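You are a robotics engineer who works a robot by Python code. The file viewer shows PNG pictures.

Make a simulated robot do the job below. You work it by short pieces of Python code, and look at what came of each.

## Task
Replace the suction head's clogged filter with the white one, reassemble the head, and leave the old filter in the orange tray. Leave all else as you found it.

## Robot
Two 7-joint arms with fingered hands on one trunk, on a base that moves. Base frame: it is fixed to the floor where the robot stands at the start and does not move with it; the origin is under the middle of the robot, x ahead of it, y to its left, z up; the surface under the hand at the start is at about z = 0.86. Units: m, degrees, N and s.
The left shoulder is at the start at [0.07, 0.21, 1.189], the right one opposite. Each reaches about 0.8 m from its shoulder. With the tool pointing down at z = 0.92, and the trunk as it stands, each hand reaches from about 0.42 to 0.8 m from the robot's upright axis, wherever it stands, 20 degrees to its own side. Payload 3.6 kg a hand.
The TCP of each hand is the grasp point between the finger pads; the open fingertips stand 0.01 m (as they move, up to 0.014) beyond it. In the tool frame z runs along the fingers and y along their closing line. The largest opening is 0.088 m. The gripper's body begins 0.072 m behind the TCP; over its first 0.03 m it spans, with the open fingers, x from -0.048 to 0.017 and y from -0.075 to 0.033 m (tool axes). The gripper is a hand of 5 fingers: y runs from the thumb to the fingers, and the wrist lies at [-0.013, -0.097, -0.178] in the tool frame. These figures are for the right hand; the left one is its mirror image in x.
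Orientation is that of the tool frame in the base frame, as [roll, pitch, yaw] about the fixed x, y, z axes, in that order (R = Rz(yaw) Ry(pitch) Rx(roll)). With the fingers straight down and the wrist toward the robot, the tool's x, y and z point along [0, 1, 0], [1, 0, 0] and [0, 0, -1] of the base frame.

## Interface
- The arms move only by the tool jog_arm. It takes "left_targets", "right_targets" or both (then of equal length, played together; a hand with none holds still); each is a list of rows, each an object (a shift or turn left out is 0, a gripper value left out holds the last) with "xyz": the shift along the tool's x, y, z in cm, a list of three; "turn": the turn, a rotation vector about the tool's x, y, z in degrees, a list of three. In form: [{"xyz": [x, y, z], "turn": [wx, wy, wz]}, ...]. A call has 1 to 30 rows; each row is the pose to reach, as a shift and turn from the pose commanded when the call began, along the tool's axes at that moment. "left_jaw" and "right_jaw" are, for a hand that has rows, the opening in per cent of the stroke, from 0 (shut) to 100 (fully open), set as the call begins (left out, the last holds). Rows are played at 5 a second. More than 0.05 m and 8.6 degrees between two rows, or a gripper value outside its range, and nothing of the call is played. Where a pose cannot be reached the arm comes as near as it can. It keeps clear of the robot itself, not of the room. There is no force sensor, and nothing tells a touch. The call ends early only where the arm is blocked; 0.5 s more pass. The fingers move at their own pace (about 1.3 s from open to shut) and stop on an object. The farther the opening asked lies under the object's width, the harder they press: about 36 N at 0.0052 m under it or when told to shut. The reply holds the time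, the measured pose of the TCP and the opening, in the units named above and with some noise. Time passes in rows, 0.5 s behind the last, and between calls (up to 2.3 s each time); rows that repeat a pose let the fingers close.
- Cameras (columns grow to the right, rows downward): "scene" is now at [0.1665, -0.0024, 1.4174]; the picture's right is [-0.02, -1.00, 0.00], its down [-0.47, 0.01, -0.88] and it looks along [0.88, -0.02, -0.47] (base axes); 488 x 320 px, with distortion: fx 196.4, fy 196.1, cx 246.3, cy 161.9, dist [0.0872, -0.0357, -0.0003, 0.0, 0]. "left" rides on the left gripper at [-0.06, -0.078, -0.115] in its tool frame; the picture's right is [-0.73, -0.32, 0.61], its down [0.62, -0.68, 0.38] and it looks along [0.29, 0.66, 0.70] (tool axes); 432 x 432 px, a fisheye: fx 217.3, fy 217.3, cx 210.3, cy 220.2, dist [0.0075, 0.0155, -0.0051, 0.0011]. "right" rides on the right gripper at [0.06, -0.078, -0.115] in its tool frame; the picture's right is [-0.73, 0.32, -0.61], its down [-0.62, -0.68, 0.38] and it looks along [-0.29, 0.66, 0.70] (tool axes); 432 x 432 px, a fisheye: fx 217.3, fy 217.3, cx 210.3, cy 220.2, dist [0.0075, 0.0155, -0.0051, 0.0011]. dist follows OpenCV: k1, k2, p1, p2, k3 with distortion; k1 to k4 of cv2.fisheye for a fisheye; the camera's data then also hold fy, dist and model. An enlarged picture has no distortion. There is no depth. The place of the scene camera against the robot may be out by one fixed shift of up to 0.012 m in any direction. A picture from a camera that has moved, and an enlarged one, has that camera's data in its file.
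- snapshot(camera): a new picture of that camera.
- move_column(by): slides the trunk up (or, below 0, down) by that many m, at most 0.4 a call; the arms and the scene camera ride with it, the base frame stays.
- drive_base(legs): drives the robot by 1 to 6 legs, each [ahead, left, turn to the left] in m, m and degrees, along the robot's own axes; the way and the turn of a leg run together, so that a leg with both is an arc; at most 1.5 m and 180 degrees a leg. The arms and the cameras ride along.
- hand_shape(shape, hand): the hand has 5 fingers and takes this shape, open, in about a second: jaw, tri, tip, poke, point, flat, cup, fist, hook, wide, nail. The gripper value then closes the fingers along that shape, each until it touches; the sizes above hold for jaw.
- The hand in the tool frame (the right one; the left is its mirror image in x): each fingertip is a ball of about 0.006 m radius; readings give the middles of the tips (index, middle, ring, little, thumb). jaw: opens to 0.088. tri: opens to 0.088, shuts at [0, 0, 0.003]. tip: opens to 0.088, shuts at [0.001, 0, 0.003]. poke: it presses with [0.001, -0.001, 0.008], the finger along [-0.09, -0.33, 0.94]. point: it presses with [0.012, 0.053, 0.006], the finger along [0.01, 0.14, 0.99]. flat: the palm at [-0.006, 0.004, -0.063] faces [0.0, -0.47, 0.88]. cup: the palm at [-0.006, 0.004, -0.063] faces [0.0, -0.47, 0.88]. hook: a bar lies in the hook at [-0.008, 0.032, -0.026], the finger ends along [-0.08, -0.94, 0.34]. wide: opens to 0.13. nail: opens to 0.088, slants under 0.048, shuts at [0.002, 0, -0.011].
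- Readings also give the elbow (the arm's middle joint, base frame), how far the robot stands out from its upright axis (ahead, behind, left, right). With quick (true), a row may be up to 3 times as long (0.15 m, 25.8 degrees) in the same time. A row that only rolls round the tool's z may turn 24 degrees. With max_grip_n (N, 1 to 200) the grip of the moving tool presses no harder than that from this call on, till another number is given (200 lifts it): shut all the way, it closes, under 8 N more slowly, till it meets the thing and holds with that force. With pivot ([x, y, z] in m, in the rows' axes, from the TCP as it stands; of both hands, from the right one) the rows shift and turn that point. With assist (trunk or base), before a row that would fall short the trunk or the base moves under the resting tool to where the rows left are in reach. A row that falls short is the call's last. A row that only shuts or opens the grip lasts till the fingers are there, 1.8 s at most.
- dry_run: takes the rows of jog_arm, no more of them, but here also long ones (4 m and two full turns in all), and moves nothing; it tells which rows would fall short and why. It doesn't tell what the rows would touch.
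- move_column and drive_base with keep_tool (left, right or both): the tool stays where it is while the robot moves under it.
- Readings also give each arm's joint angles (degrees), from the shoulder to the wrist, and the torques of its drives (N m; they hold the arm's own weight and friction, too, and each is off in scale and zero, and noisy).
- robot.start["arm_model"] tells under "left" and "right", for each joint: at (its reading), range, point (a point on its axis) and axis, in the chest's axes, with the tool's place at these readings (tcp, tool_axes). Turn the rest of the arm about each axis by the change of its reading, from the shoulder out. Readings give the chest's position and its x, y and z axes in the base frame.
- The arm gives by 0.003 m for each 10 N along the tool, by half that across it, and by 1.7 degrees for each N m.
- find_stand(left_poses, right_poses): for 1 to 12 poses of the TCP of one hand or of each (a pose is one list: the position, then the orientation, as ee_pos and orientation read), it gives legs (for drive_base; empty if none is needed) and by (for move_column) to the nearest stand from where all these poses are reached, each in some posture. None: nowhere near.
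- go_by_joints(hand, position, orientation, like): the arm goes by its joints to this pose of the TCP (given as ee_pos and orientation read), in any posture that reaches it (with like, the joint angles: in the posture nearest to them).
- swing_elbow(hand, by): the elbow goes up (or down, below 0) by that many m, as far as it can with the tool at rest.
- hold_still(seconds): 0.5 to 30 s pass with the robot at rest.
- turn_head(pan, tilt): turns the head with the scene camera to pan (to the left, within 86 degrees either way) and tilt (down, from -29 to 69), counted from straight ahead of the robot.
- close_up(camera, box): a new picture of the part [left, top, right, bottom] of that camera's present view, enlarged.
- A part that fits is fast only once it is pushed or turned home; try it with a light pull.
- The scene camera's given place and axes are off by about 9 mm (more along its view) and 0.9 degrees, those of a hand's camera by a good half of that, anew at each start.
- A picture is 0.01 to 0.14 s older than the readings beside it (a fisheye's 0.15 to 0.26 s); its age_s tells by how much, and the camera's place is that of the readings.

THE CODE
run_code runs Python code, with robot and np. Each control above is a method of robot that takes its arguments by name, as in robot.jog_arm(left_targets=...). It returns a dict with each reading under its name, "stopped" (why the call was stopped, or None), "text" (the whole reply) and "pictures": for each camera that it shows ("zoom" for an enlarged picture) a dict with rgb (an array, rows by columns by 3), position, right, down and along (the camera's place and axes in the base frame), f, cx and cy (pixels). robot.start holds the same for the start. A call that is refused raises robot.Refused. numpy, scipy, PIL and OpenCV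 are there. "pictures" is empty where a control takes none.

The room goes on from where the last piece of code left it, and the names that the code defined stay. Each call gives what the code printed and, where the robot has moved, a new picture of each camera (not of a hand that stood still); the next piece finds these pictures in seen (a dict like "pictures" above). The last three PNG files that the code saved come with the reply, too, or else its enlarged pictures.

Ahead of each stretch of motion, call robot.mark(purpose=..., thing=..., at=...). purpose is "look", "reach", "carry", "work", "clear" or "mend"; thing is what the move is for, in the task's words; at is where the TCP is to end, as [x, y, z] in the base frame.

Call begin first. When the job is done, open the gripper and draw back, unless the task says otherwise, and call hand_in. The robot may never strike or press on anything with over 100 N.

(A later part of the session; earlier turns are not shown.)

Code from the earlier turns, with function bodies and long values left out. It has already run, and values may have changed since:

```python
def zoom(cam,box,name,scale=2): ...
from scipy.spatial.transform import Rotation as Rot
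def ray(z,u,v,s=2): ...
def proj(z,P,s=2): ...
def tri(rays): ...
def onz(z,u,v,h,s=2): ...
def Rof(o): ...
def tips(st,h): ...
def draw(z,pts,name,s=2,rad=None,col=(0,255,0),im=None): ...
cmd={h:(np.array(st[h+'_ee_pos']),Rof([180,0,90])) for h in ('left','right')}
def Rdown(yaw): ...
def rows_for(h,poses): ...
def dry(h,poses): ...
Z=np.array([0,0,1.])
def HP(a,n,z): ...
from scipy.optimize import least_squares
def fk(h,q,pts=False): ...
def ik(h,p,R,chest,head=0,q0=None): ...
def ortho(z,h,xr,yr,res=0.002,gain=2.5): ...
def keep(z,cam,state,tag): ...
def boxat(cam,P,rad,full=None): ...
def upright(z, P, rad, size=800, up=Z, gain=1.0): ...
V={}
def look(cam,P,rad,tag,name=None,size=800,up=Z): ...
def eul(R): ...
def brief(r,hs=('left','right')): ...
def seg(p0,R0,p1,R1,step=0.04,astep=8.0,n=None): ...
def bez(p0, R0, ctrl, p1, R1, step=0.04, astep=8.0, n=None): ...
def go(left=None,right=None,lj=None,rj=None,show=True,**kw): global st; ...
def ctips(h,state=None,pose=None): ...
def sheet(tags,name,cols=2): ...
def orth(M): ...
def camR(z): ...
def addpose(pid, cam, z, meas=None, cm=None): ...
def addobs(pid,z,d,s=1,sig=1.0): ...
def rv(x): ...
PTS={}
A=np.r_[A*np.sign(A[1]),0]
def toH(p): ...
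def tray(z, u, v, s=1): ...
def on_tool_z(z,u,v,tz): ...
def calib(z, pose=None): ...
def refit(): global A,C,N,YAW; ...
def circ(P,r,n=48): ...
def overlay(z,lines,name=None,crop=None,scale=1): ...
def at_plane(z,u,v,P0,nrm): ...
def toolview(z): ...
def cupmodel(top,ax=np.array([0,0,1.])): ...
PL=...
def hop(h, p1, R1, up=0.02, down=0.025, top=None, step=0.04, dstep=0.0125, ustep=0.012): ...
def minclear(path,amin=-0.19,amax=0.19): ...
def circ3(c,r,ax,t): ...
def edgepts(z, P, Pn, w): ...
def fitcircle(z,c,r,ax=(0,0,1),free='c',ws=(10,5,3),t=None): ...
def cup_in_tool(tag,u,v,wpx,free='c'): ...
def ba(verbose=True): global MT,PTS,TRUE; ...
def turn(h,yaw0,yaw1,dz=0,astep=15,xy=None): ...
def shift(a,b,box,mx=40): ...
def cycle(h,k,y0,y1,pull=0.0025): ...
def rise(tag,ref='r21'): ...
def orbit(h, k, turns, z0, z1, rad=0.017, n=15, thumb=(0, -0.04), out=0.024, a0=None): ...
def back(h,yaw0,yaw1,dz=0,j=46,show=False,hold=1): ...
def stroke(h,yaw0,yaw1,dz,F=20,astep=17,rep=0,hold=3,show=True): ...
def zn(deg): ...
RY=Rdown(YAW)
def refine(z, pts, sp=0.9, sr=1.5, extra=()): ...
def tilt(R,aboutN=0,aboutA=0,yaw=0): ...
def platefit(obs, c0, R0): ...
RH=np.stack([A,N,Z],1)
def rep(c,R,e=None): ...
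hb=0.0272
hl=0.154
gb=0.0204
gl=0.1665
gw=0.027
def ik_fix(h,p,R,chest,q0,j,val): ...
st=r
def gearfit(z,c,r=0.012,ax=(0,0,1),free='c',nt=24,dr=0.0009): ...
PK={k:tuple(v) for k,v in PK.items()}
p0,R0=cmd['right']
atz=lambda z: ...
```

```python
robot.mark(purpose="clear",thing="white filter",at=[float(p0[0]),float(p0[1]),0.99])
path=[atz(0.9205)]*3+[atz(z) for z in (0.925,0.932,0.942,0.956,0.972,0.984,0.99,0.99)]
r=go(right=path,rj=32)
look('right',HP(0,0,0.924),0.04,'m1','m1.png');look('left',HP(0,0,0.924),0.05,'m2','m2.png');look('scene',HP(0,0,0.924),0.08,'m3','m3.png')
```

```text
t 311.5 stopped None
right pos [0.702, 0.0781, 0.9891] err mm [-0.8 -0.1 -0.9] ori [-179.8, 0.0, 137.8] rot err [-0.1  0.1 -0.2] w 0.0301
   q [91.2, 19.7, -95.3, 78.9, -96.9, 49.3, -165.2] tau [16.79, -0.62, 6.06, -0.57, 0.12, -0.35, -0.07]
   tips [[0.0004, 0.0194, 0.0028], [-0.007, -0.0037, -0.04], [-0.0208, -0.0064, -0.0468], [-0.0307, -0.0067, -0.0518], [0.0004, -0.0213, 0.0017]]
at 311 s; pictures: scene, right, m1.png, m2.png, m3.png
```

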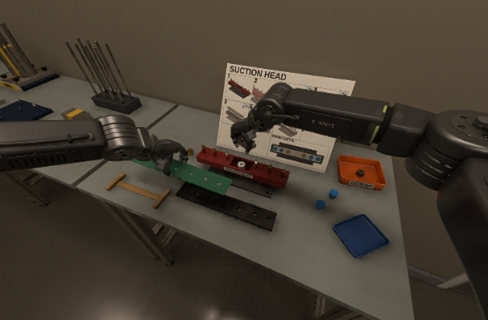

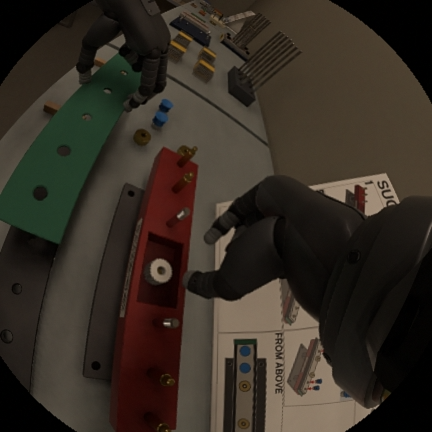

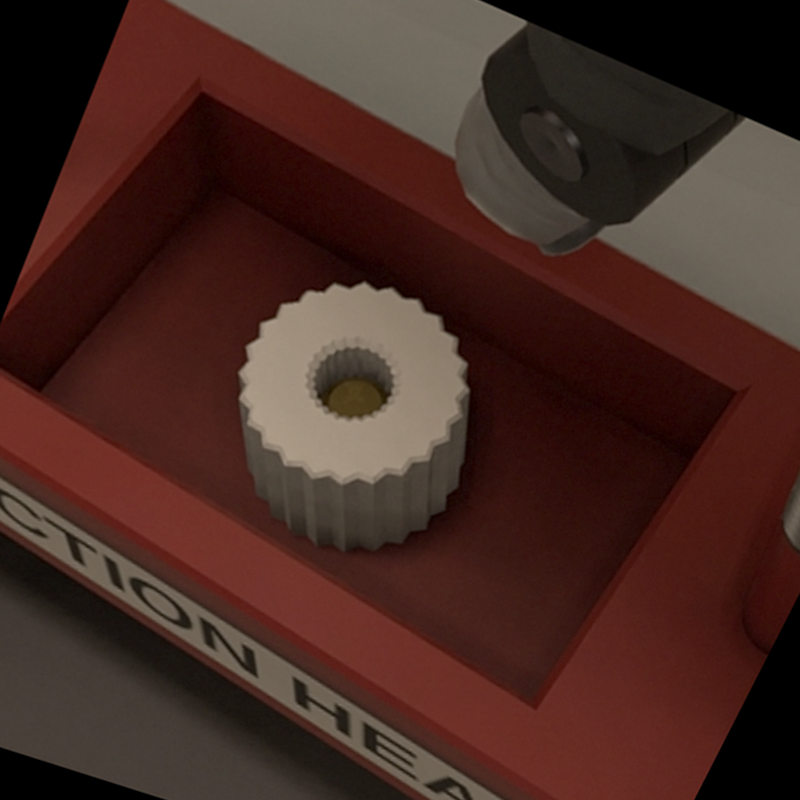

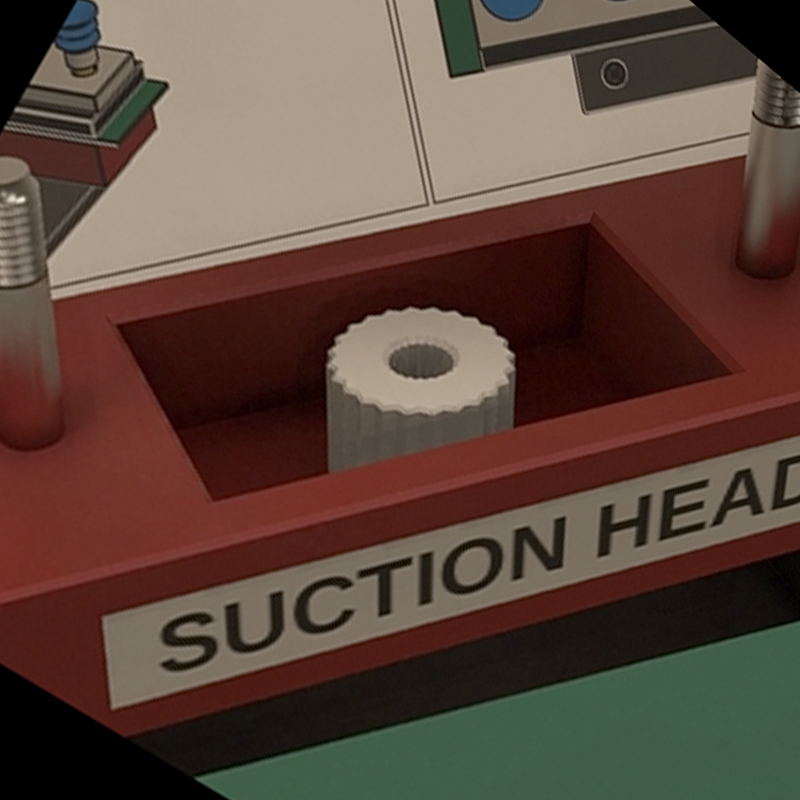

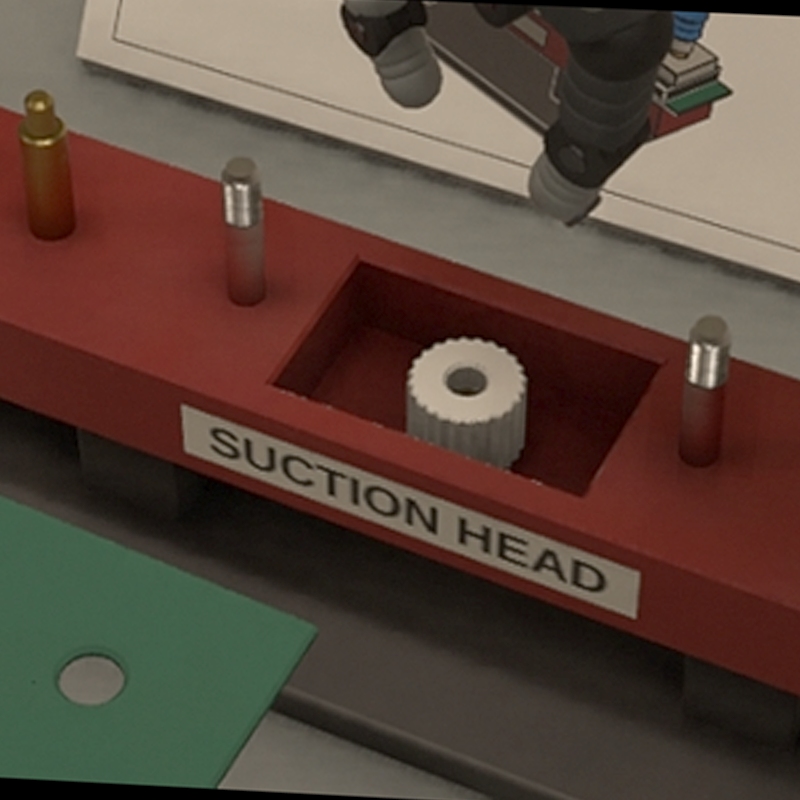

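```python
print(PK)
w1,w2,w3=calib(V['m1']),calib(V['m2']),calib(V['m3'])
try:
    P=tri([ray(w1,354,381,1),ray(w2,421,360,1)]);print(P)
except Exception as e: print(e)
print({k:np.round(toH(v)*1000,1) for k,v in PTS.items()})
```

```text
{'BL': (np.float64(0.7285406698847554), np.float64(0.10449429916790667), np.float64(0.926)), 'FL': (np.float64(0.690991317319555), np.float64(0.1191280314988697), np.float64(0.926)), 'BR': (np.float64(0.7030833130402676), np.float64(0.04046912456843831), np.float64(0.926)), 'FR': (np.float64(0.6653477926855044), np.float64(0.05517594283600552), np.float64(0.926))}
(array([0.6979, 0.0801, 0.9246]), [np.float64(0.7), np.float64(0.7)])
{'baseFRbot': array([-119. ,  -48.9,  861.4]), 'baseholeL': array([105.1, -38.2, 871. ]), 'baseholeR': array([-104.7,  -37.9,  870.9]), 'cup1': array([138. ,  -0. , 982.2]), 'cup2': array([ 95.9,  -0.1, 982.1]), 'cup3': array([-96. ,  -0. , 982.1]), 'cup4': array([-137.9,   -0.1,  982.2]), 'filter': array([-373.1,  -68.5,  880.6]), 'greenBL': array([167.1,  27.6, 928.4]), 'greenBR': array([-166.7,   27.5,  928.6]), 'greenFL': array([167.2, -27.7, 928.4]), 'greenFR': array([-166.9,  -27.6,  928.6]), 'greyFL': array([154.5, -20.7, 948.4]), 'greyFR': array([-154.7,  -20.4,  948.4]), 'nip3': array([-95.6,   0. , 961.9]), 'nip4': array([-137.4,    0.2,  961.8]), 'nut1': array([ 50. ,   0.1, 966.3]), 'nut2': array([-50.1,   0.1, 966.2]), 'redFLbot': array([154.4, -28.1, 901. ]), 'redFRbot': array([-154.5,  -27.4,  900.8])}
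at 311 s; pictures: none, as the robot has not moved
```

```python
pc3,Rc3=PL['cup3']
pw=pc3+0.03*Z
robot.mark(purpose="clear",thing="white filter",at=pw.tolist())
st=robot.hand_shape(shape='tri',hand='right')
pr,Rr=cmd['right']
path=bez(pr,Rr,[HP(-0.08,-0.01,1.01),HP(-0.262,-0.025,1.02)],pw,Rc3,step=0.04)
path+=[path[-1]]
print(len(path),minclear(path),dry('right',path)[:200])
print([np.round(toH(p),3).tolist() for p,R in path])
r=go(right=path,rj=47)
```

```text
12 0.9938005851084593 every row is in reach
right fingertips at the last pose, as now bent (base frame): [[0.625, -0.139, 0.908], [0.626, -0.153, 0.907], [0.575, -0.176, 0.957], [0.576, -0.185, 0.962], [0.528, -0.163, 0.90
[[-0.017, 0.003, 0.994], [-0.041, -0.001, 0.998], [-0.069, -0.005, 1.001], [-0.101, -0.009, 1.003], [-0.136, -0.013, 1.002], [-0.171, -0.016, 0.997], [-0.204, -0.02, 0.987], [-0.232, -0.022, 0.972], [-0.252, -0.024, 0.95], [-0.26, -0.024, 0.928], [-0.262, -0.024, 0.91], [-0.262, -0.024, 0.91]]
t 315.9 stopped None
right pos [0.5762, -0.1533, 0.9101] err mm [-2.8  1.3  0.1] ori [-179.8, 0.1, 100.0] rot err [-0.1  0.2 -0. ] w 0.0408
   q [85.4, 63.4, -104.8, 125.4, -138.1, 57.4, -111.7] tau [9.34, 0.11, 5.53, 0.62, -0.28, -0.06, -0.02]
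   tips [[0.0071, 0.0267, 0.0038], [-0.0069, 0.0271, 0.0032], [-0.0212, -0.0061, -0.0465], [-0.0304, -0.0069, -0.0516], [0.0, -0.0269, 0.0015]]
at 316 s; pictures: scene, right
```

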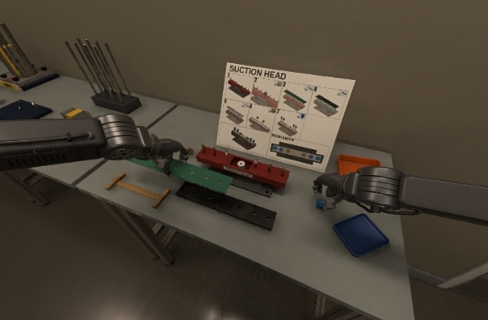

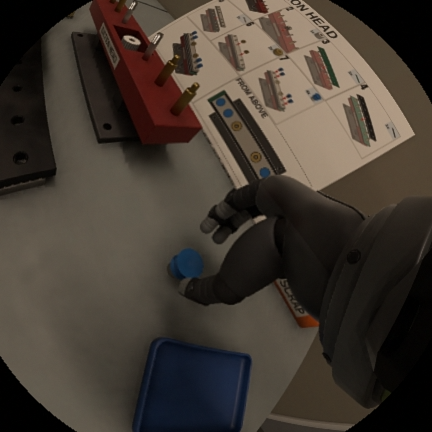

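```python
pl,Rl=cmd['left']
look('left',pl+0.13*A-0.002*Z,0.05,'m4L','m4L.png');look('left',pl-0.13*A-0.002*Z,0.05,'m4R','m4R.png')
look('scene',HP(0,-0.13,0.88),0.18,'m4S','m4S.png')
print(gl,gw,hl,hb,gb,RH)
```

```text
0.1665 0.027 0.154 0.0272 0.0204 [[ 0.3654  0.9308  0.    ]
 [ 0.9308 -0.3654  0.    ]
 [ 0.      0.      1.    ]]
at 316 s; pictures: m4L.png, m4R.png, m4S.png
```

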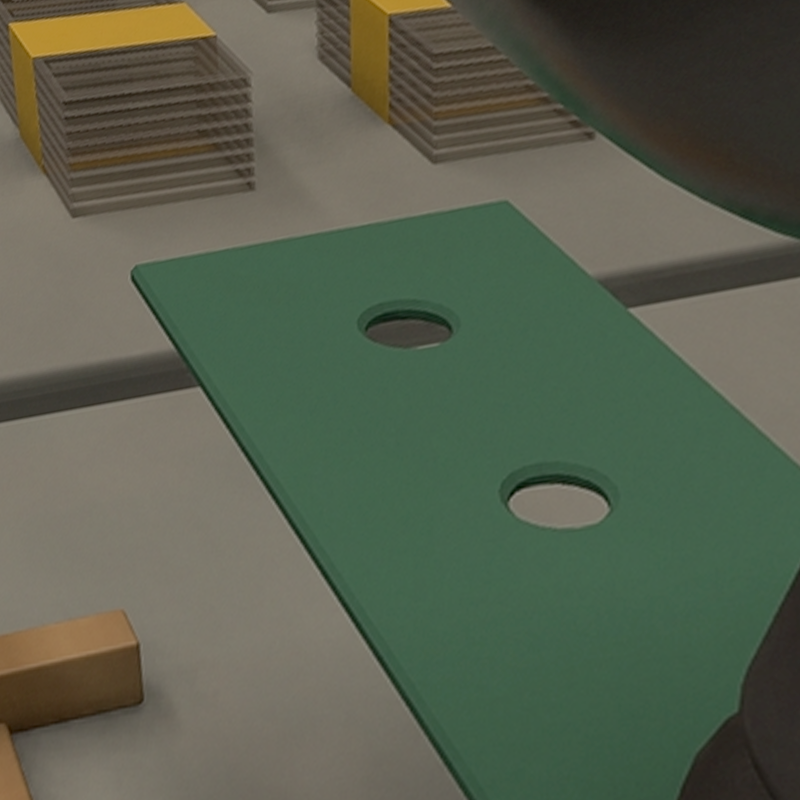

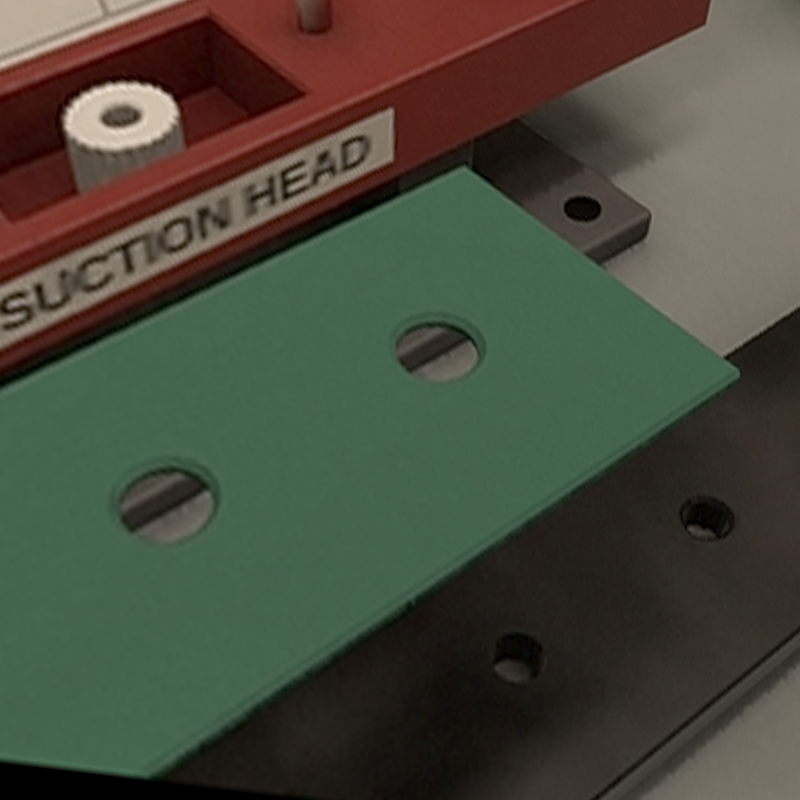

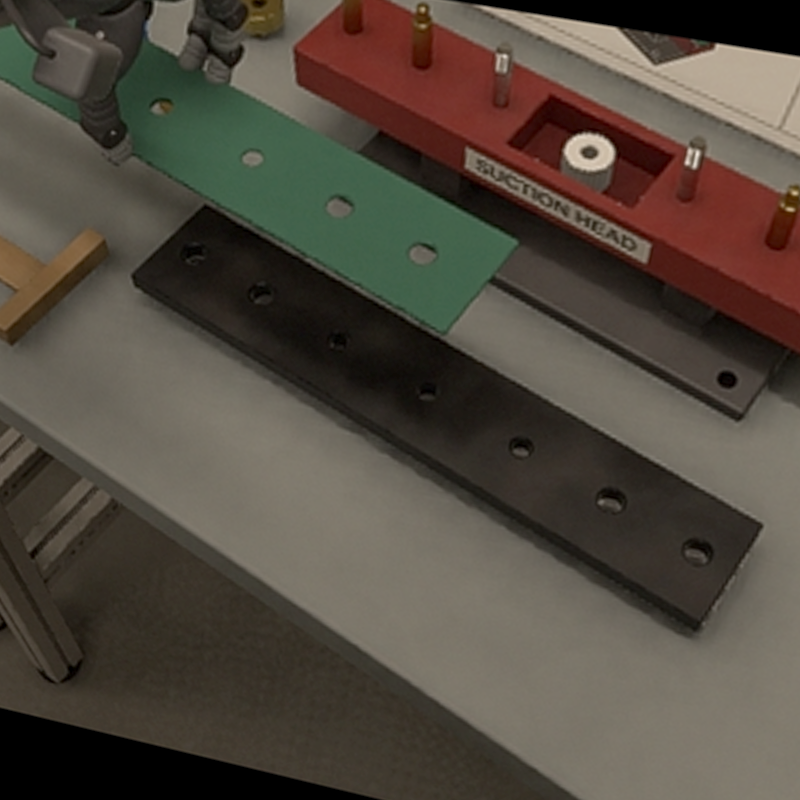

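```python
def inhand(obs,h,c0):
    pose=cmd[h]
    c,R,e=platefit([(calib(V[t],pose),d) for t,d in obs],c0,RH); rep(c,R,e)
    return pose[1].T@(c-pose[0]), pose[1].T@R
def pose_for(ih,c,R=RH):
    Rt=R@ih[1].T
    return c-Rt@ih[0],Rt
IH=inhand([('m4L',{(0.138,0,0):(409,323),(0.096,0,0):(559,495),(gl,-gw,0):(136,266),(gl,gw,0):(507,201)}),
           ('m4R',{(-0.138,0,0):(438,346),(-0.096,0,0):(166,500),(-gl,gw,0):(464,166),(-gl,-gw,0):(737,371)})],'left',pl)
print(IH[0])
pt,Rt=pose_for(IH,HP(0,0,0.972));print(np.round(toH(pt),4),Rot.from_matrix(Rt@RY.T).as_rotvec(degrees=True)@RH,np.linalg.det(Rt))
```

```text
centre [ 150.5 -120.6  963.7] ends z [968.4 959. ] ends n [-123.7 -117.5] pitch(left up) 1.94 roll(back up) 0.68 yaw 1.27 rms 0.12259079265654652
[ 0.0005 -0.0006  0.0013]
[-0.0005  0.0006  0.9733] [ 0.6247  1.0529 -1.2735] 0.9999999999999999
at 316 s; pictures: none, as the robot has not moved
```

```python
pt,Rt=pose_for(IH,HP(0,0,0.9735))
robot.mark(purpose="carry",thing="green gasket",at=pose_for(IH,HP(0,0,0.9287))[0].tolist())
pl,Rl=cmd['left']
path=bez(pl,Rl,[HP(0.10,-0.11,0.995),HP(0.0,-0.03,1.0)],pt,Rt,step=0.025)
path+=[path[-1]]*3
print([np.round(toH(p),3).tolist() for p,R in path]);d=dry('left',path);print(d[:80])
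assert d.startswith('every')
r=go(left=path)
look('left',HP(0.125,0,0.962),0.05,'m5L','m5L.png');look('left',HP(-0.125,0,0.962),0.05,'m5R','m5R.png');look('right',HP(-0.125,0,0.955),0.05,'m5r','m5r.png')
```

```text
[[0.14, -0.117, 0.97], [0.126, -0.112, 0.976], [0.11, -0.104, 0.982], [0.092, -0.093, 0.986], [0.073, -0.08, 0.989], [0.055, -0.066, 0.991], [0.037, -0.051, 0.991], [0.022, -0.036, 0.989], [0.01, -0.022, 0.986], [0.002, -0.009, 0.981], [-0.001, 0.001, 0.975], [-0.001, 0.001, 0.975], [-0.001, 0.001, 0.975], [-0.001, 0.001, 0.975]]
every row is in reach
left fingertips at the last pose, as now bent (base frame)
t 320.0 stopped None
left pos [0.6966, 0.0799, 0.9739] err mm [-1.2  0.4 -0.9] ori [-179.1, -1.2, 67.5] rot err [0.2 0.2 0.2] w 0.0
   q [103.9, 23.3, -115.4, 91.0, 70.3, -46.6, 57.6] tau [14.81, -0.19, 6.61, -1.34, -0.26, 0.23, -0.02]
   tips [[-0.007, 0.0046, 0.0038], [0.0067, 0.0021, 0.0029], [0.0206, -0.0063, -0.0511], [0.0303, -0.0071, -0.0559], [-0.0004, -0.0018, 0.0029]]
at 320 s; pictures: scene, left, m5L.png, m5R.png, m5r.png
```

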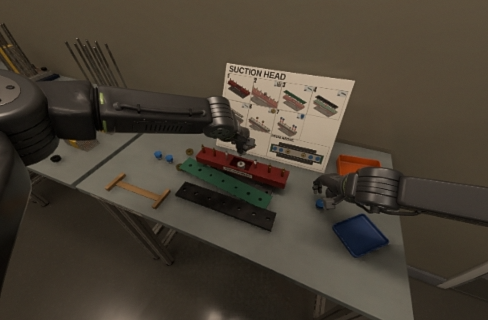

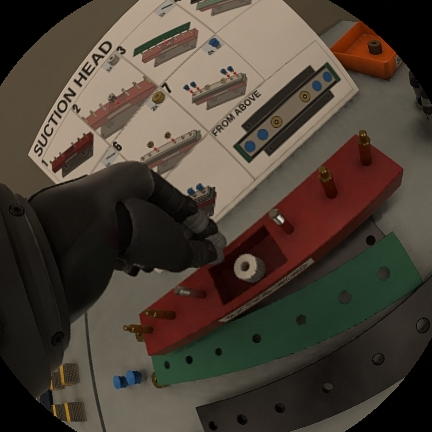

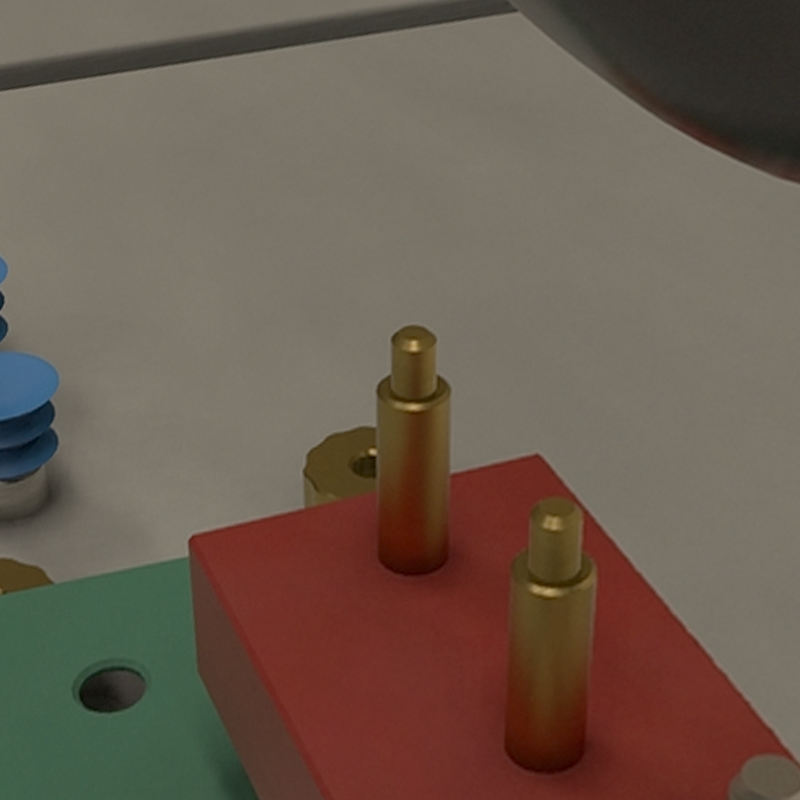

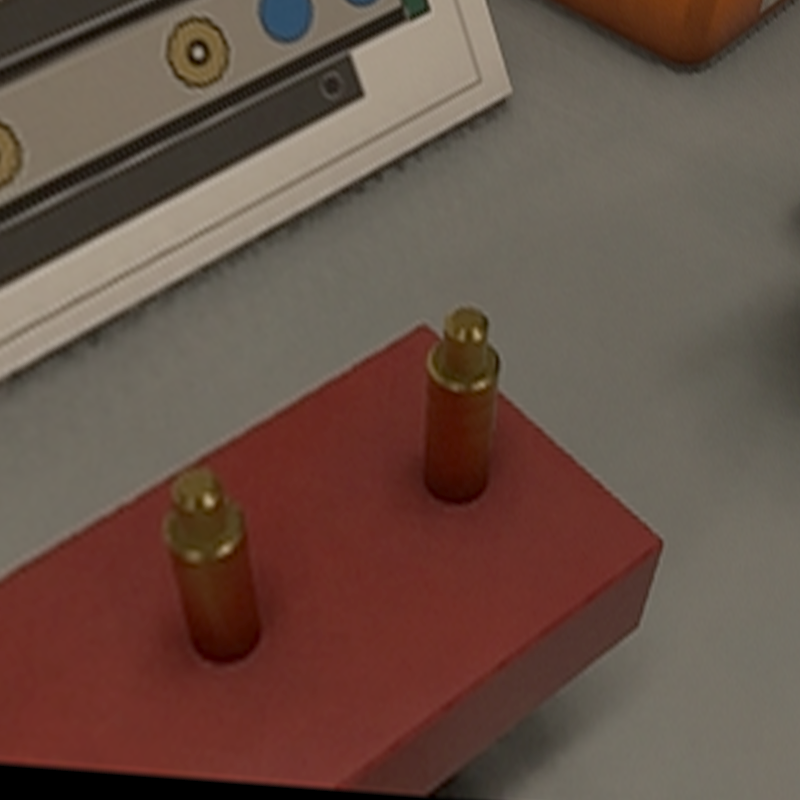

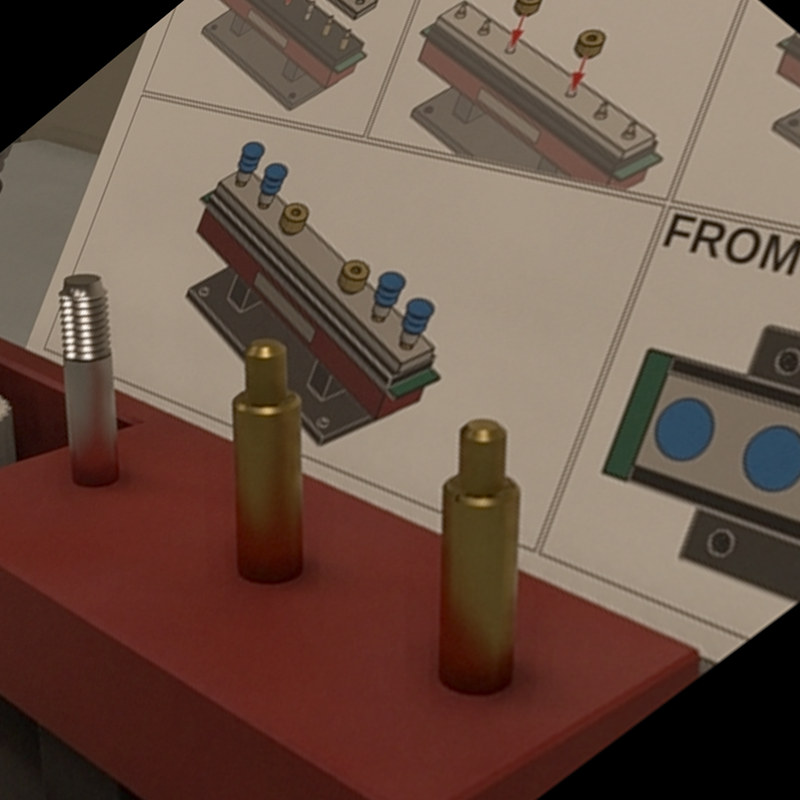

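```python
look('scene',HP(0.15,-0.06,0.875),0.10,'m6a','m6a.png');look('scene',HP(-0.06,-0.07,0.875),0.10,'m6b','m6b.png');look('left',HP(0.2,-0.05,0.875),0.07,'m6c','m6c.png')
print(st['text'])
```

```text
time: 320.0
left_ee_pos: [0.6966, 0.0799, 0.9739]
left_orientation: [-179.1, -1.2, 67.5]
left_width: 0.0
left_shape: tri
left_fingertips: [[-0.007, 0.0046, 0.0038], [0.0067, 0.0021, 0.0029], [0.0206, -0.0063, -0.0511], [0.0303, -0.0071, -0.0559], [-0.0004, -0.0018, 0.0029]]
left_joint angles: [103.9, 23.3, -115.4, 91.0, 70.3, -46.6, 57.6]
left_joint torques: [14.81, -0.19, 6.61, -1.34, -0.26, 0.23, -0.02]
left_elbow: [0.4555, 0.3599, 1.2461]
right_ee_pos: [0.5765, -0.1538, 0.91]
right_orientation: [-179.8, 0.0, 100.0]
right_width: 0.0408
right_shape: tri
right_fingertips: [[0.0071, 0.0267, 0.0038], [-0.0069, 0.0271, 0.0032], [-0.0212, -0.0061, -0.0465], [-0.0304, -0.0069, -0.0516], [0.0, -0.0269, 0.0015]]
right_joint angles: [85.1, 63.3, -104.8, 125.3, -138.4, 57.3, -111.5]
right_joint torques: [10.07, 0.05, 5.28, 0.83, -0.24, -0.13, -0.04]
right_elbow: [0.333, -0.4216, 1.1637]
left joints allow a turn about the tool's z of: [90.0, -90.0]
trunk travel left (down, up): [-0.722, 0.218]
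robot x, y, heading: [0.1018, 0.049, 0.1]
stands out: [0.638, 0.267, 0.381, 0.541]
chest position: [0.1042, 0.0488, 1.1883]
chest axes: [[1.0, 0.0, -0.003], [0.0, 1.0, 0.0007], [0.003, -0.0007, 1.0]]
head pan, tilt: [0.0, 44.9]
at 320 s; pictures: m6a.png, m6b.png, m6c.png
```

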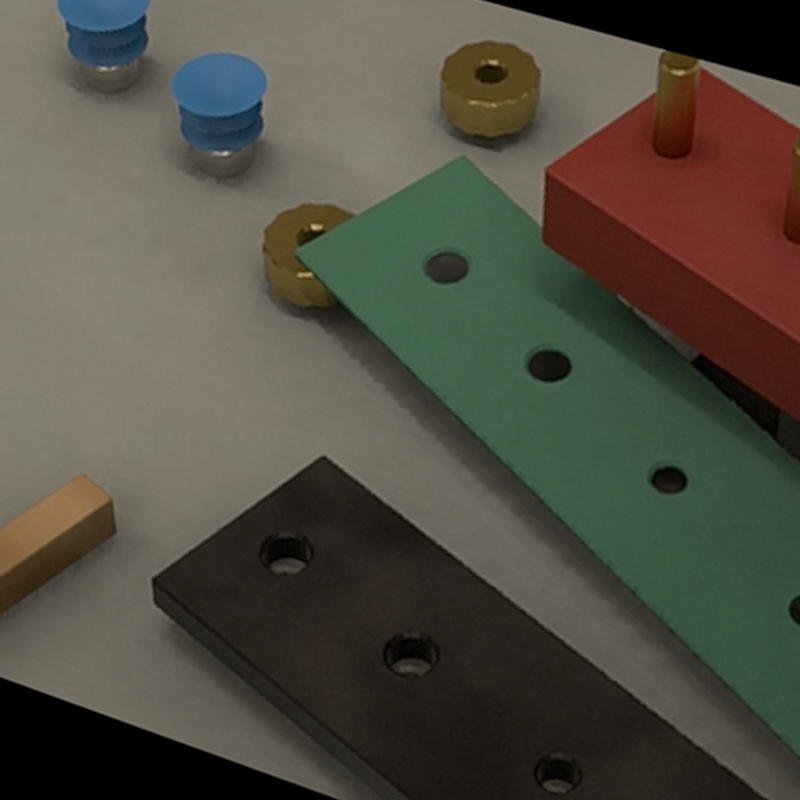

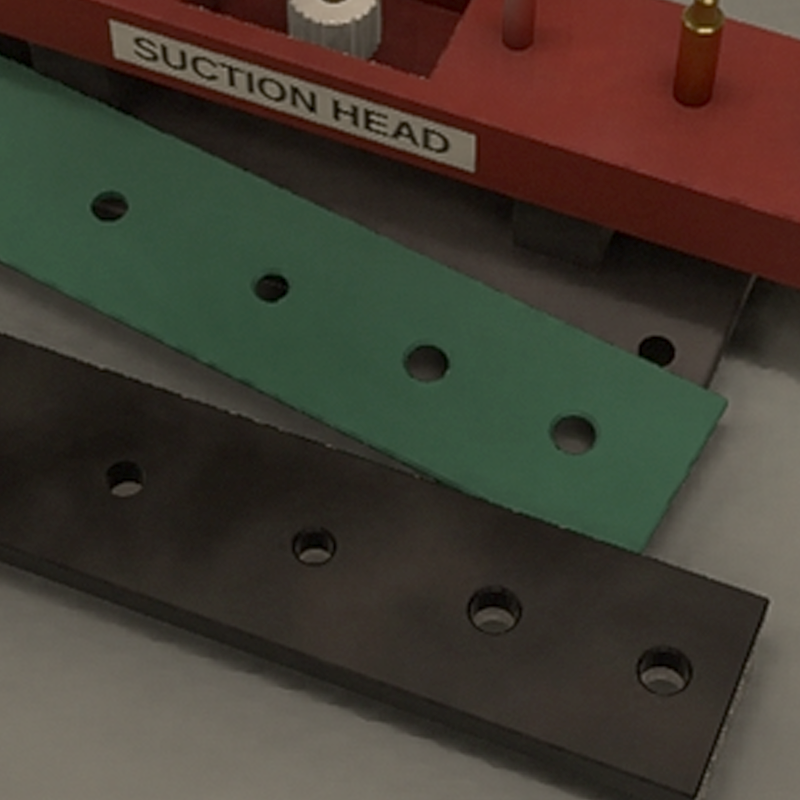

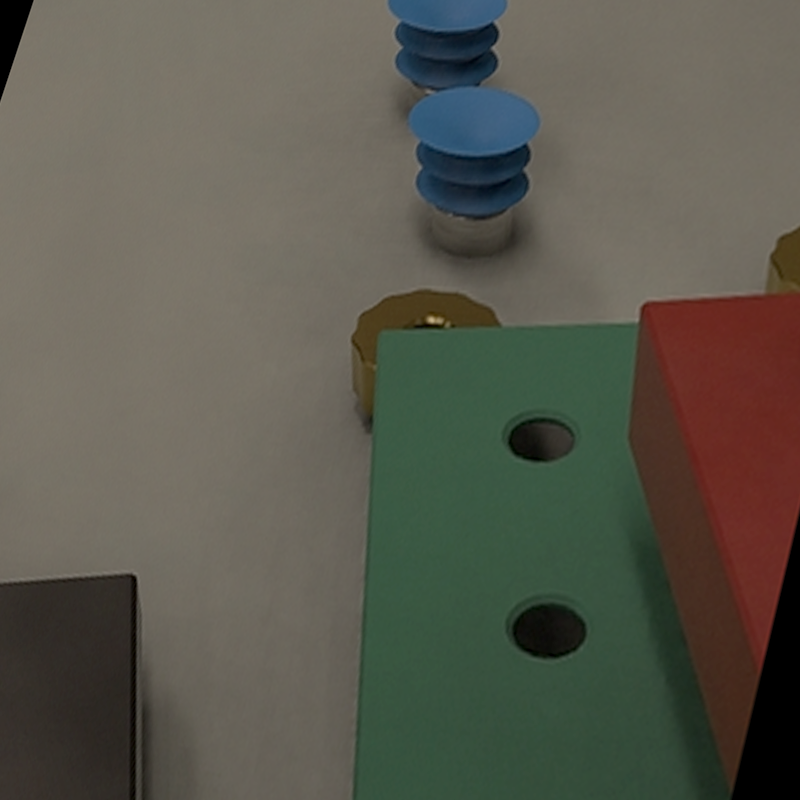

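```python
look('left',HP(-0.085,-0.07,0.875),0.06,'m6d','m6d.png');look('left',HP(0.03,-0.06,0.875),0.06,'m6e','m6e.png');look('right',HP(-0.10,-0.07,0.875),0.05,'m6f','m6f.png')
```

```text
at 320 s; pictures: m6d.png, m6e.png, m6f.png
```

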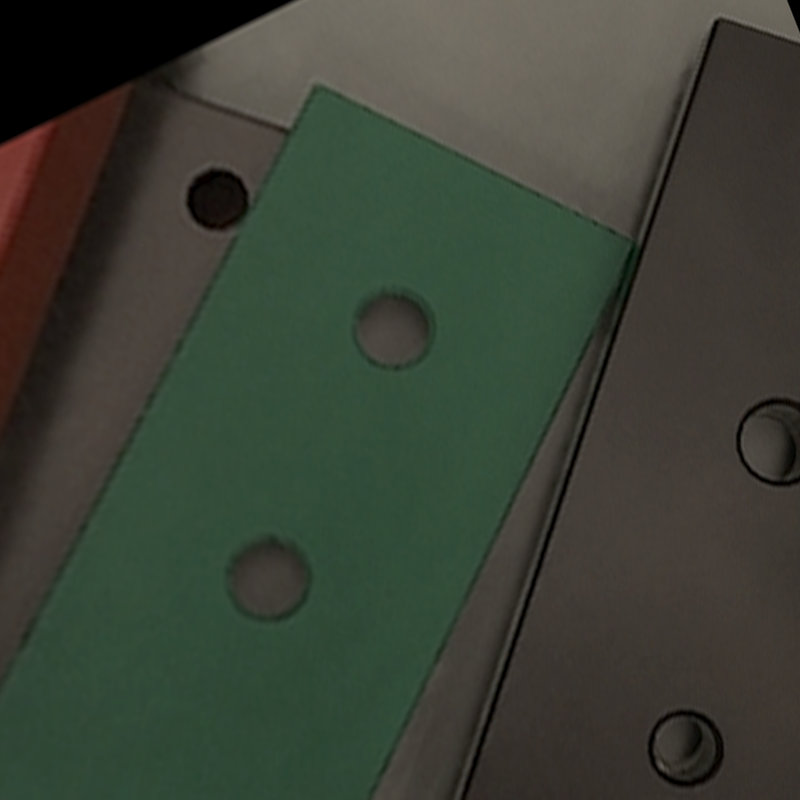

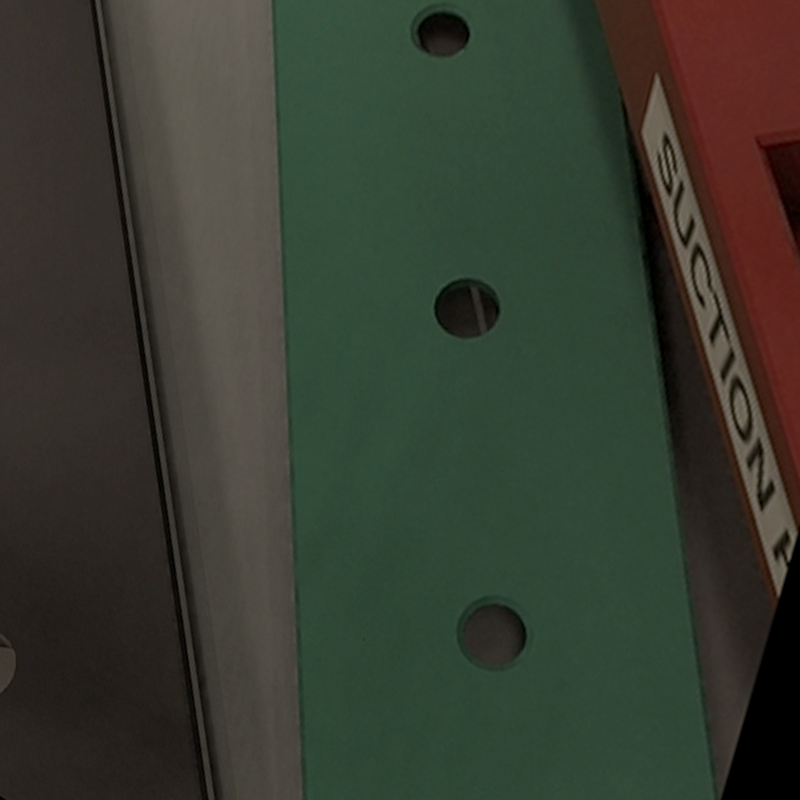

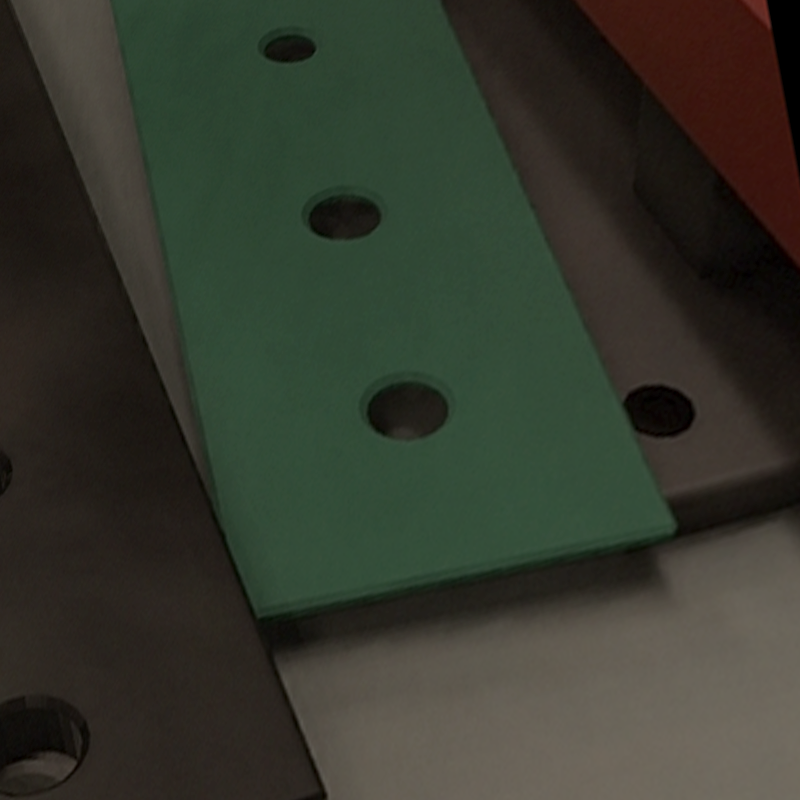

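```python
obs=[('m6a',{(0.138,0,0):(446,265),(0.096,0,0):(548,364),(0.05,0,0):(668,479),(gl,-gw,0):(298,251),(gl,gw,0):(464,157)}),
('m6b',{(0,0,0):(109,205),(-0.05,0,0):(270,287),(-0.096,0,0):(425,362),(-0.138,0,0):(573,433),(-gl,gw,0):(725,400)}),
('m6c',{(0.138,0,0):(541,436),(0.096,0,0):(546,626),(gl,-gw,0):(380,331)}),
('m6d',{(-0.138,0,0):(394,327),(-0.096,0,0):(268,578),(-gl,gw,0):(318,87),(-gl,-gw,0):(632,242)}),
('m6e',{(0.05,0,0):(440,30),(0,0,0):(467,308),(-0.05,0,0):(494,632)}),
('m6f',{(-0.138,0,0):(407,406),(-0.096,0,0):(343,212),(-0.05,0,0):(287,45),(-gl,gw,0):(673,526),(-gl,-gw,0):(260,607)})]
cg,Rg,e=platefit([(calib(V[t]),d) for t,d in obs],HP(0.04,-0.06,0.877),RH);rep(cg,Rg,e)
for nm,q in dict(FL=(gl,-gw,0),BL=(gl,gw,0),FR=(-gl,-gw,0),BR=(-gl,gw,0),Fm=(0,-gw,0),Bm=(0,gw,0)).items(): print(nm,np.round(1000*toH(cg+Rg@q),1))
obsb=[('m6a',{(0.138,0,0):(286,553),(0.096,0,0):(411,654),(0.05,0,0):(557,773),(hl,hb,0):(324,457),(hl,-hb,0):(154,580)}),
('m6b',{(0,0,0):(125,478),(-0.05,0,0):(314,545),(-0.096,0,0):(494,609),(-0.138,0,0):(664,670),(-hl,hb,0):(766,600)}),
('m6c',{(hl,hb,0):(131,576)}),('m6d',{(-hl,hb,0):(719,20),(-0.096,0,0):(781,441),(-0.05,0,0):(685,748)}),('m6f',{(-hl,hb,0):(320,795)})]
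cb,Rb,e=platefit([(calib(V[t]),d) for t,d in obsb],HP(0.0,-0.13,0.88),RH);rep(cb,Rb,e)
for nm,q in dict(BL=(hl,hb,0),BR=(-hl,hb,0)).items(): print(nm,np.round(1000*toH(cb+Rb@q),1))
```

```text
centre [ 42.9 -54.4 876.8] ends z [882.3 871.2] ends n [-38.  -70.9] pitch(left up) 2.31 roll(back up) 2.49 yaw -6.83 rms 0.7703865803874129
FL [211.4 -61.4 882.3]
BL [204.8  -7.8 884.7]
FR [-119.  -101.1  868.8]
BR [-125.5  -47.5  871.2]
Fm [ 46.2 -81.2 875.6]
Bm [ 39.7 -27.7 877.9]
centre [   0.3 -130.1  880.5] ends z [880.6 880.5] ends n [-130.5 -129.6] pitch(left up) 0.02 roll(back up) -0.83 yaw 0.18 rms 0.6541160795423501
BL [ 154.4 -103.4  880.2]
BR [-153.6 -102.4  880.1]
at 320 s; pictures: none, as the robot has not moved
```

```python
def camfix(obs,sp=1.2,sr=4.0):
    # one pose correction for several views out of the same standing camera
    ws=[(calib(V[t]),np.array([PTS[k] if isinstance(k,str) else HP(*k) for k in d]),np.array(list(d.values()),float)) for t,d in obs]
    def mk(w,x):
        D=rv(x[3:]*1e-3);v=dict(w);v.update(position=w['position']+x[:3]*1e-3,right=D@w['right'],down=D@w['down'],along=D@w['along']);return v
    def f(x):
        return np.concatenate([((proj(mk(w,x),P,1)-uv)*np.linalg.norm(P-w['position'],axis=1)[:,None]/w['f']*1000/0.25).ravel() for w,P,uv in ws]+[x[:3]/sp,x[3:]/sr])
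    s=least_squares(f,np.zeros(6),loss='soft_l1',f_scale=1.5);print('camfix',np.round(s.x,1),'res mm',np.round(s.fun[:-6]*0.25,1))
    return lambda t: mk(calib(V[t]),s.x)
rl,rw=0.1542,0.0274
fL=camfix([('m5L',{(0.138,0,0.962):(414,333),(0.096,0,0.962):(556,509),(rl,-rw,0.926):(192,538),(rl,rw,0.926):(538,456)}),
 ('m5R',{(-0.138,0,0.962):(467,320),(-0.096,0,0.962):(198,484),(-rl,-rw,0.926):(660,541),(-rl,rw,0.926):(424,325)}),('m6d',{'baseholeR':(218,199)}),('m6c',{(rl,-rw,0.926):(645,304),'redFLbot':(629,436)})])
fS=camfix([('m6a',{(rl,-rw,0.926):(548,168),'redFLbot':(543,243)}),('m6b',{'baseholeR':(657,351)})])
fR=camfix([('m5r',{(-0.138,0,0.962):(483,426),(-0.096,0,0.962):(265,346),(-0.05,0,0.9612):(84,281),(-rl,rw,0.926):(697,652)}),('m6f',{'baseholeR':(660,410)})])
ff=lambda t:{'left':fL,'right':fR,'scene':fS}[V[t]['cam']](t)
cg,Rg,e=platefit([(ff(t),d) for t,d in obs],HP(0.04,-0.06,0.877),RH);rep(cg,Rg,e)
for nm,q in dict(FL=(gl,-gw,0),BL=(gl,gw,0),FR=(-gl,-gw,0),BR=(-gl,gw,0),Fm=(0,-gw,0),Bm=(0,gw,0),H=(0.138,0,0)).items(): print(nm,np.round(1000*toH(cg+Rg@q),1))
for t,d in obs:
    w=ff(t);print(t,np.round(proj(w,cg+np.array(list(d.keys()))@Rg.T,1)-np.array(list(d.values()))).tolist())
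cb,Rb,e=platefit([(ff(t),d) for t,d in obsb],HP(0.0,-0.13,0.88),RH);rep(cb,Rb,e)
```

```text
camfix [ 0.1 -1.  -0.3 -3.4 -1.2 -2.8] res mm [ 0.   0.2  0.1  0.  -0.1 -0.2  0.1 -0.2  0.  -0.1 -0.1  0.1  0.2  0.  -0.  -0.1 -0.2  0.2  0.   0.  -0.3  0.4]
camfix [-0.  -0.1  0.1 -0.7 -0.2  1.4] res mm [ 0.1  0.  -0.1 -0.   0.  -0. ]
camfix [ 0.6 -0.7  1.3  0.8 -1.3  0.4] res mm [ 0.1  0.1  0.1 -0.  -0.1  0.2  0.2 -0.3 -0.2 -0.2]
centre [ 42.6 -53.5 876.8] ends z [881.  872.5] ends n [-36.6 -70.4] pitch(left up) 1.77 roll(back up) 2.96 yaw -7.01 rms 0.411029569364847
FL [211.2 -59.9 880.5]
BL [204.5  -6.4 883.3]
FR [-119.2 -100.7  870.2]
BR [-125.9  -47.2  873. ]
Fm [ 46.  -80.3 875.4]
Bm [ 39.3 -26.8 878.2]
H [179.5 -36.6 881. ]
m6a [[1.0, 1.0], [1.0, -0.0], [1.0, -1.0], [-0.0, -0.0], [-2.0, 0.0]]
m6b [[1.0, 2.0], [2.0, -1.0], [3.0, -1.0], [2.0, -0.0], [0.0, 0.0]]
m6c [[-3.0, -0.0], [0.0, 0.0], [-0.0, -0.0]]
m6d [[-1.0, 2.0], [1.0, 1.0], [-0.0, 2.0], [-2.0, 2.0]]
m6e [[1.0, 0.0], [-2.0, -0.0], [0.0, 0.0]]
m6f [[-1.0, -1.0], [0.0, 0.0], [1.0, -0.0], [-5.0, -3.0], [-18.0, 2.0]]
centre [   0.4 -129.8  880.3] ends z [880.1 880.5] ends n [-130.4 -129.1] pitch(left up) -0.08 roll(back up) -0.67 yaw 0.26 rms 0.1810385603323072
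at 320 s; pictures: none, as the robot has not moved
```

```python
SG=0.146
Rgt=Rg@RH.T@RY
pg=cg+Rg@np.array([SG,0,0.0013])
print(np.round(toH(pg),4), 'nut2',np.round(toH(onz(fS('m6a'),313,236,0.8776,1)),4) if 'onz' in globals() else None)
robot.mark(purpose="mend",thing="green gasket",at=pg.tolist())
pl,Rl=cmd['left']
pa=pg+0.016*Z
ag,ng,_=toH(pg)
path=bez(pl,Rl,[HP(0.03,-0.01,1.0),HP(ag+0.01,ng,1.02),HP(ag+0.005,ng,0.97)],pa,Rgt,step=0.035)
path+=[path[-1]]*3
print([np.round(toH(p),3).tolist() for p,R in path]);d=dry('left',path);print(d[:80])
assert d.startswith('every')
r=go(left=path,lj=80,max_grip_n=6)
look('left',pg,0.055,'m7L','m7L.png');look('scene',pg,0.07,'m7S','m7S.png')
```

```text
[ 0.1874 -0.0357  0.8826] nut2 [ 0.2146 -0.0513  0.8776]
[[0.014, -0.003, 0.983], [0.036, -0.008, 0.989], [0.063, -0.013, 0.994], [0.094, -0.019, 0.997], [0.126, -0.024, 0.995], [0.158, -0.03, 0.986], [0.18, -0.034, 0.966], [0.188, -0.035, 0.939], [0.189, -0.036, 0.916], [0.187, -0.036, 0.899], [0.187, -0.036, 0.899], [0.187, -0.036, 0.899], [0.187, -0.036, 0.899]]
every row is in reach
left fingertips at the last pose, as now bent (base frame)
t 323.7 stopped None
left pos [0.7321, 0.2673, 0.9001] err mm [-0.5 -0.4  1.5] ori [176.9, -1.8, 61.5] rot err [-0.  -0.1 -0. ] w 0.0694
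   q [94.4, 44.9, -117.9, 83.0, 82.8, -26.7, 16.9] tau [14.63, -0.38, 6.15, -0.62, -0.15, 0.43, -0.02]
   tips [[-0.0068, 0.0408, 0.0036], [0.0071, 0.0416, 0.0027], [0.0215, -0.0056, -0.0474], [0.0302, -0.0069, -0.0527], [-0.0003, -0.0412, 0.0019]]
at 324 s; pictures: scene, left, m7L.png, m7S.png
```

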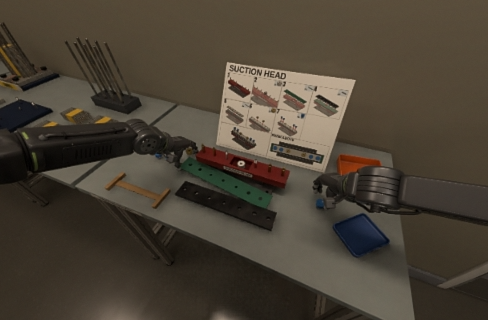

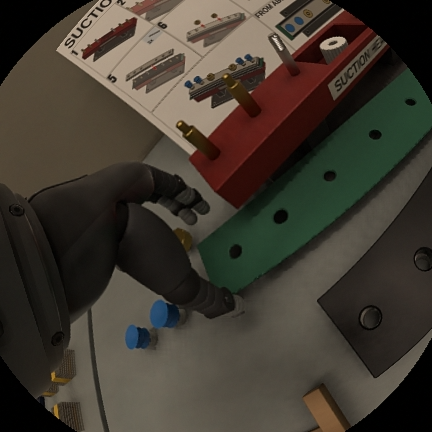

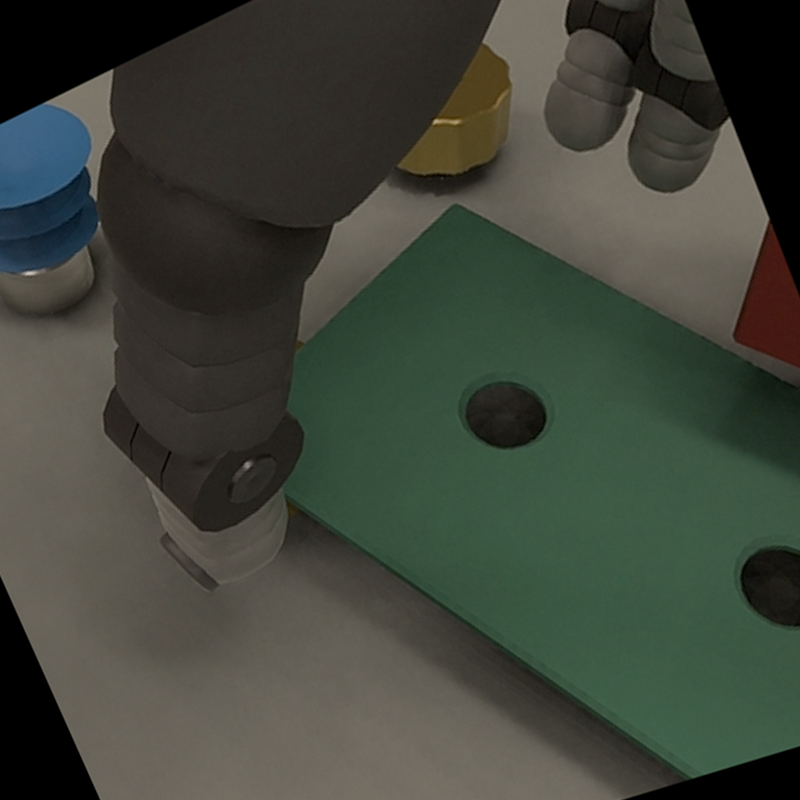

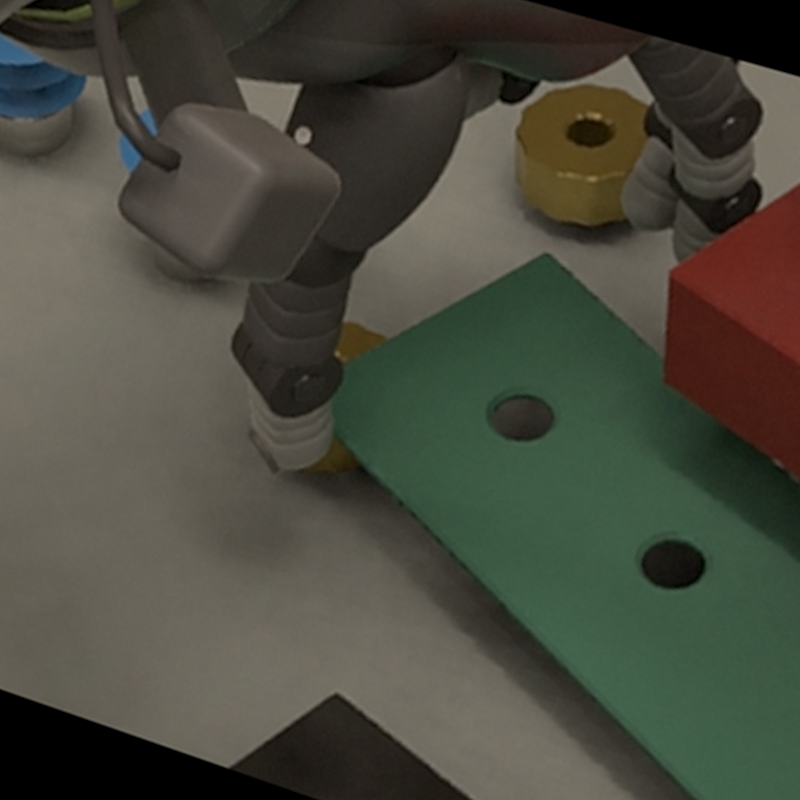

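```python
look('left',cg+Rg@np.array([0.04,0,0]),0.05,'m7M','m7M.png')
w=calib(V['m7L'],cmd['left'])
print(np.round(proj(w,cg+np.array([(0.138,0,0),(0.096,0,0),(gl,gw,0)])@Rg.T,1)))
w=calib(V['m7M'],cmd['left'])
print(np.round(proj(w,cg+np.array([(0.096,0,0),(0.05,0,0),(0,0,0),(-0.05,0,0)])@Rg.T,1)))
```

```text
[[500. 407.]
 [780. 578.]
 [451. 203.]]
[[-29. 503.]
 [340. 372.]
 [679. 251.]
 [968. 149.]]
at 324 s; pictures: m7M.png
```

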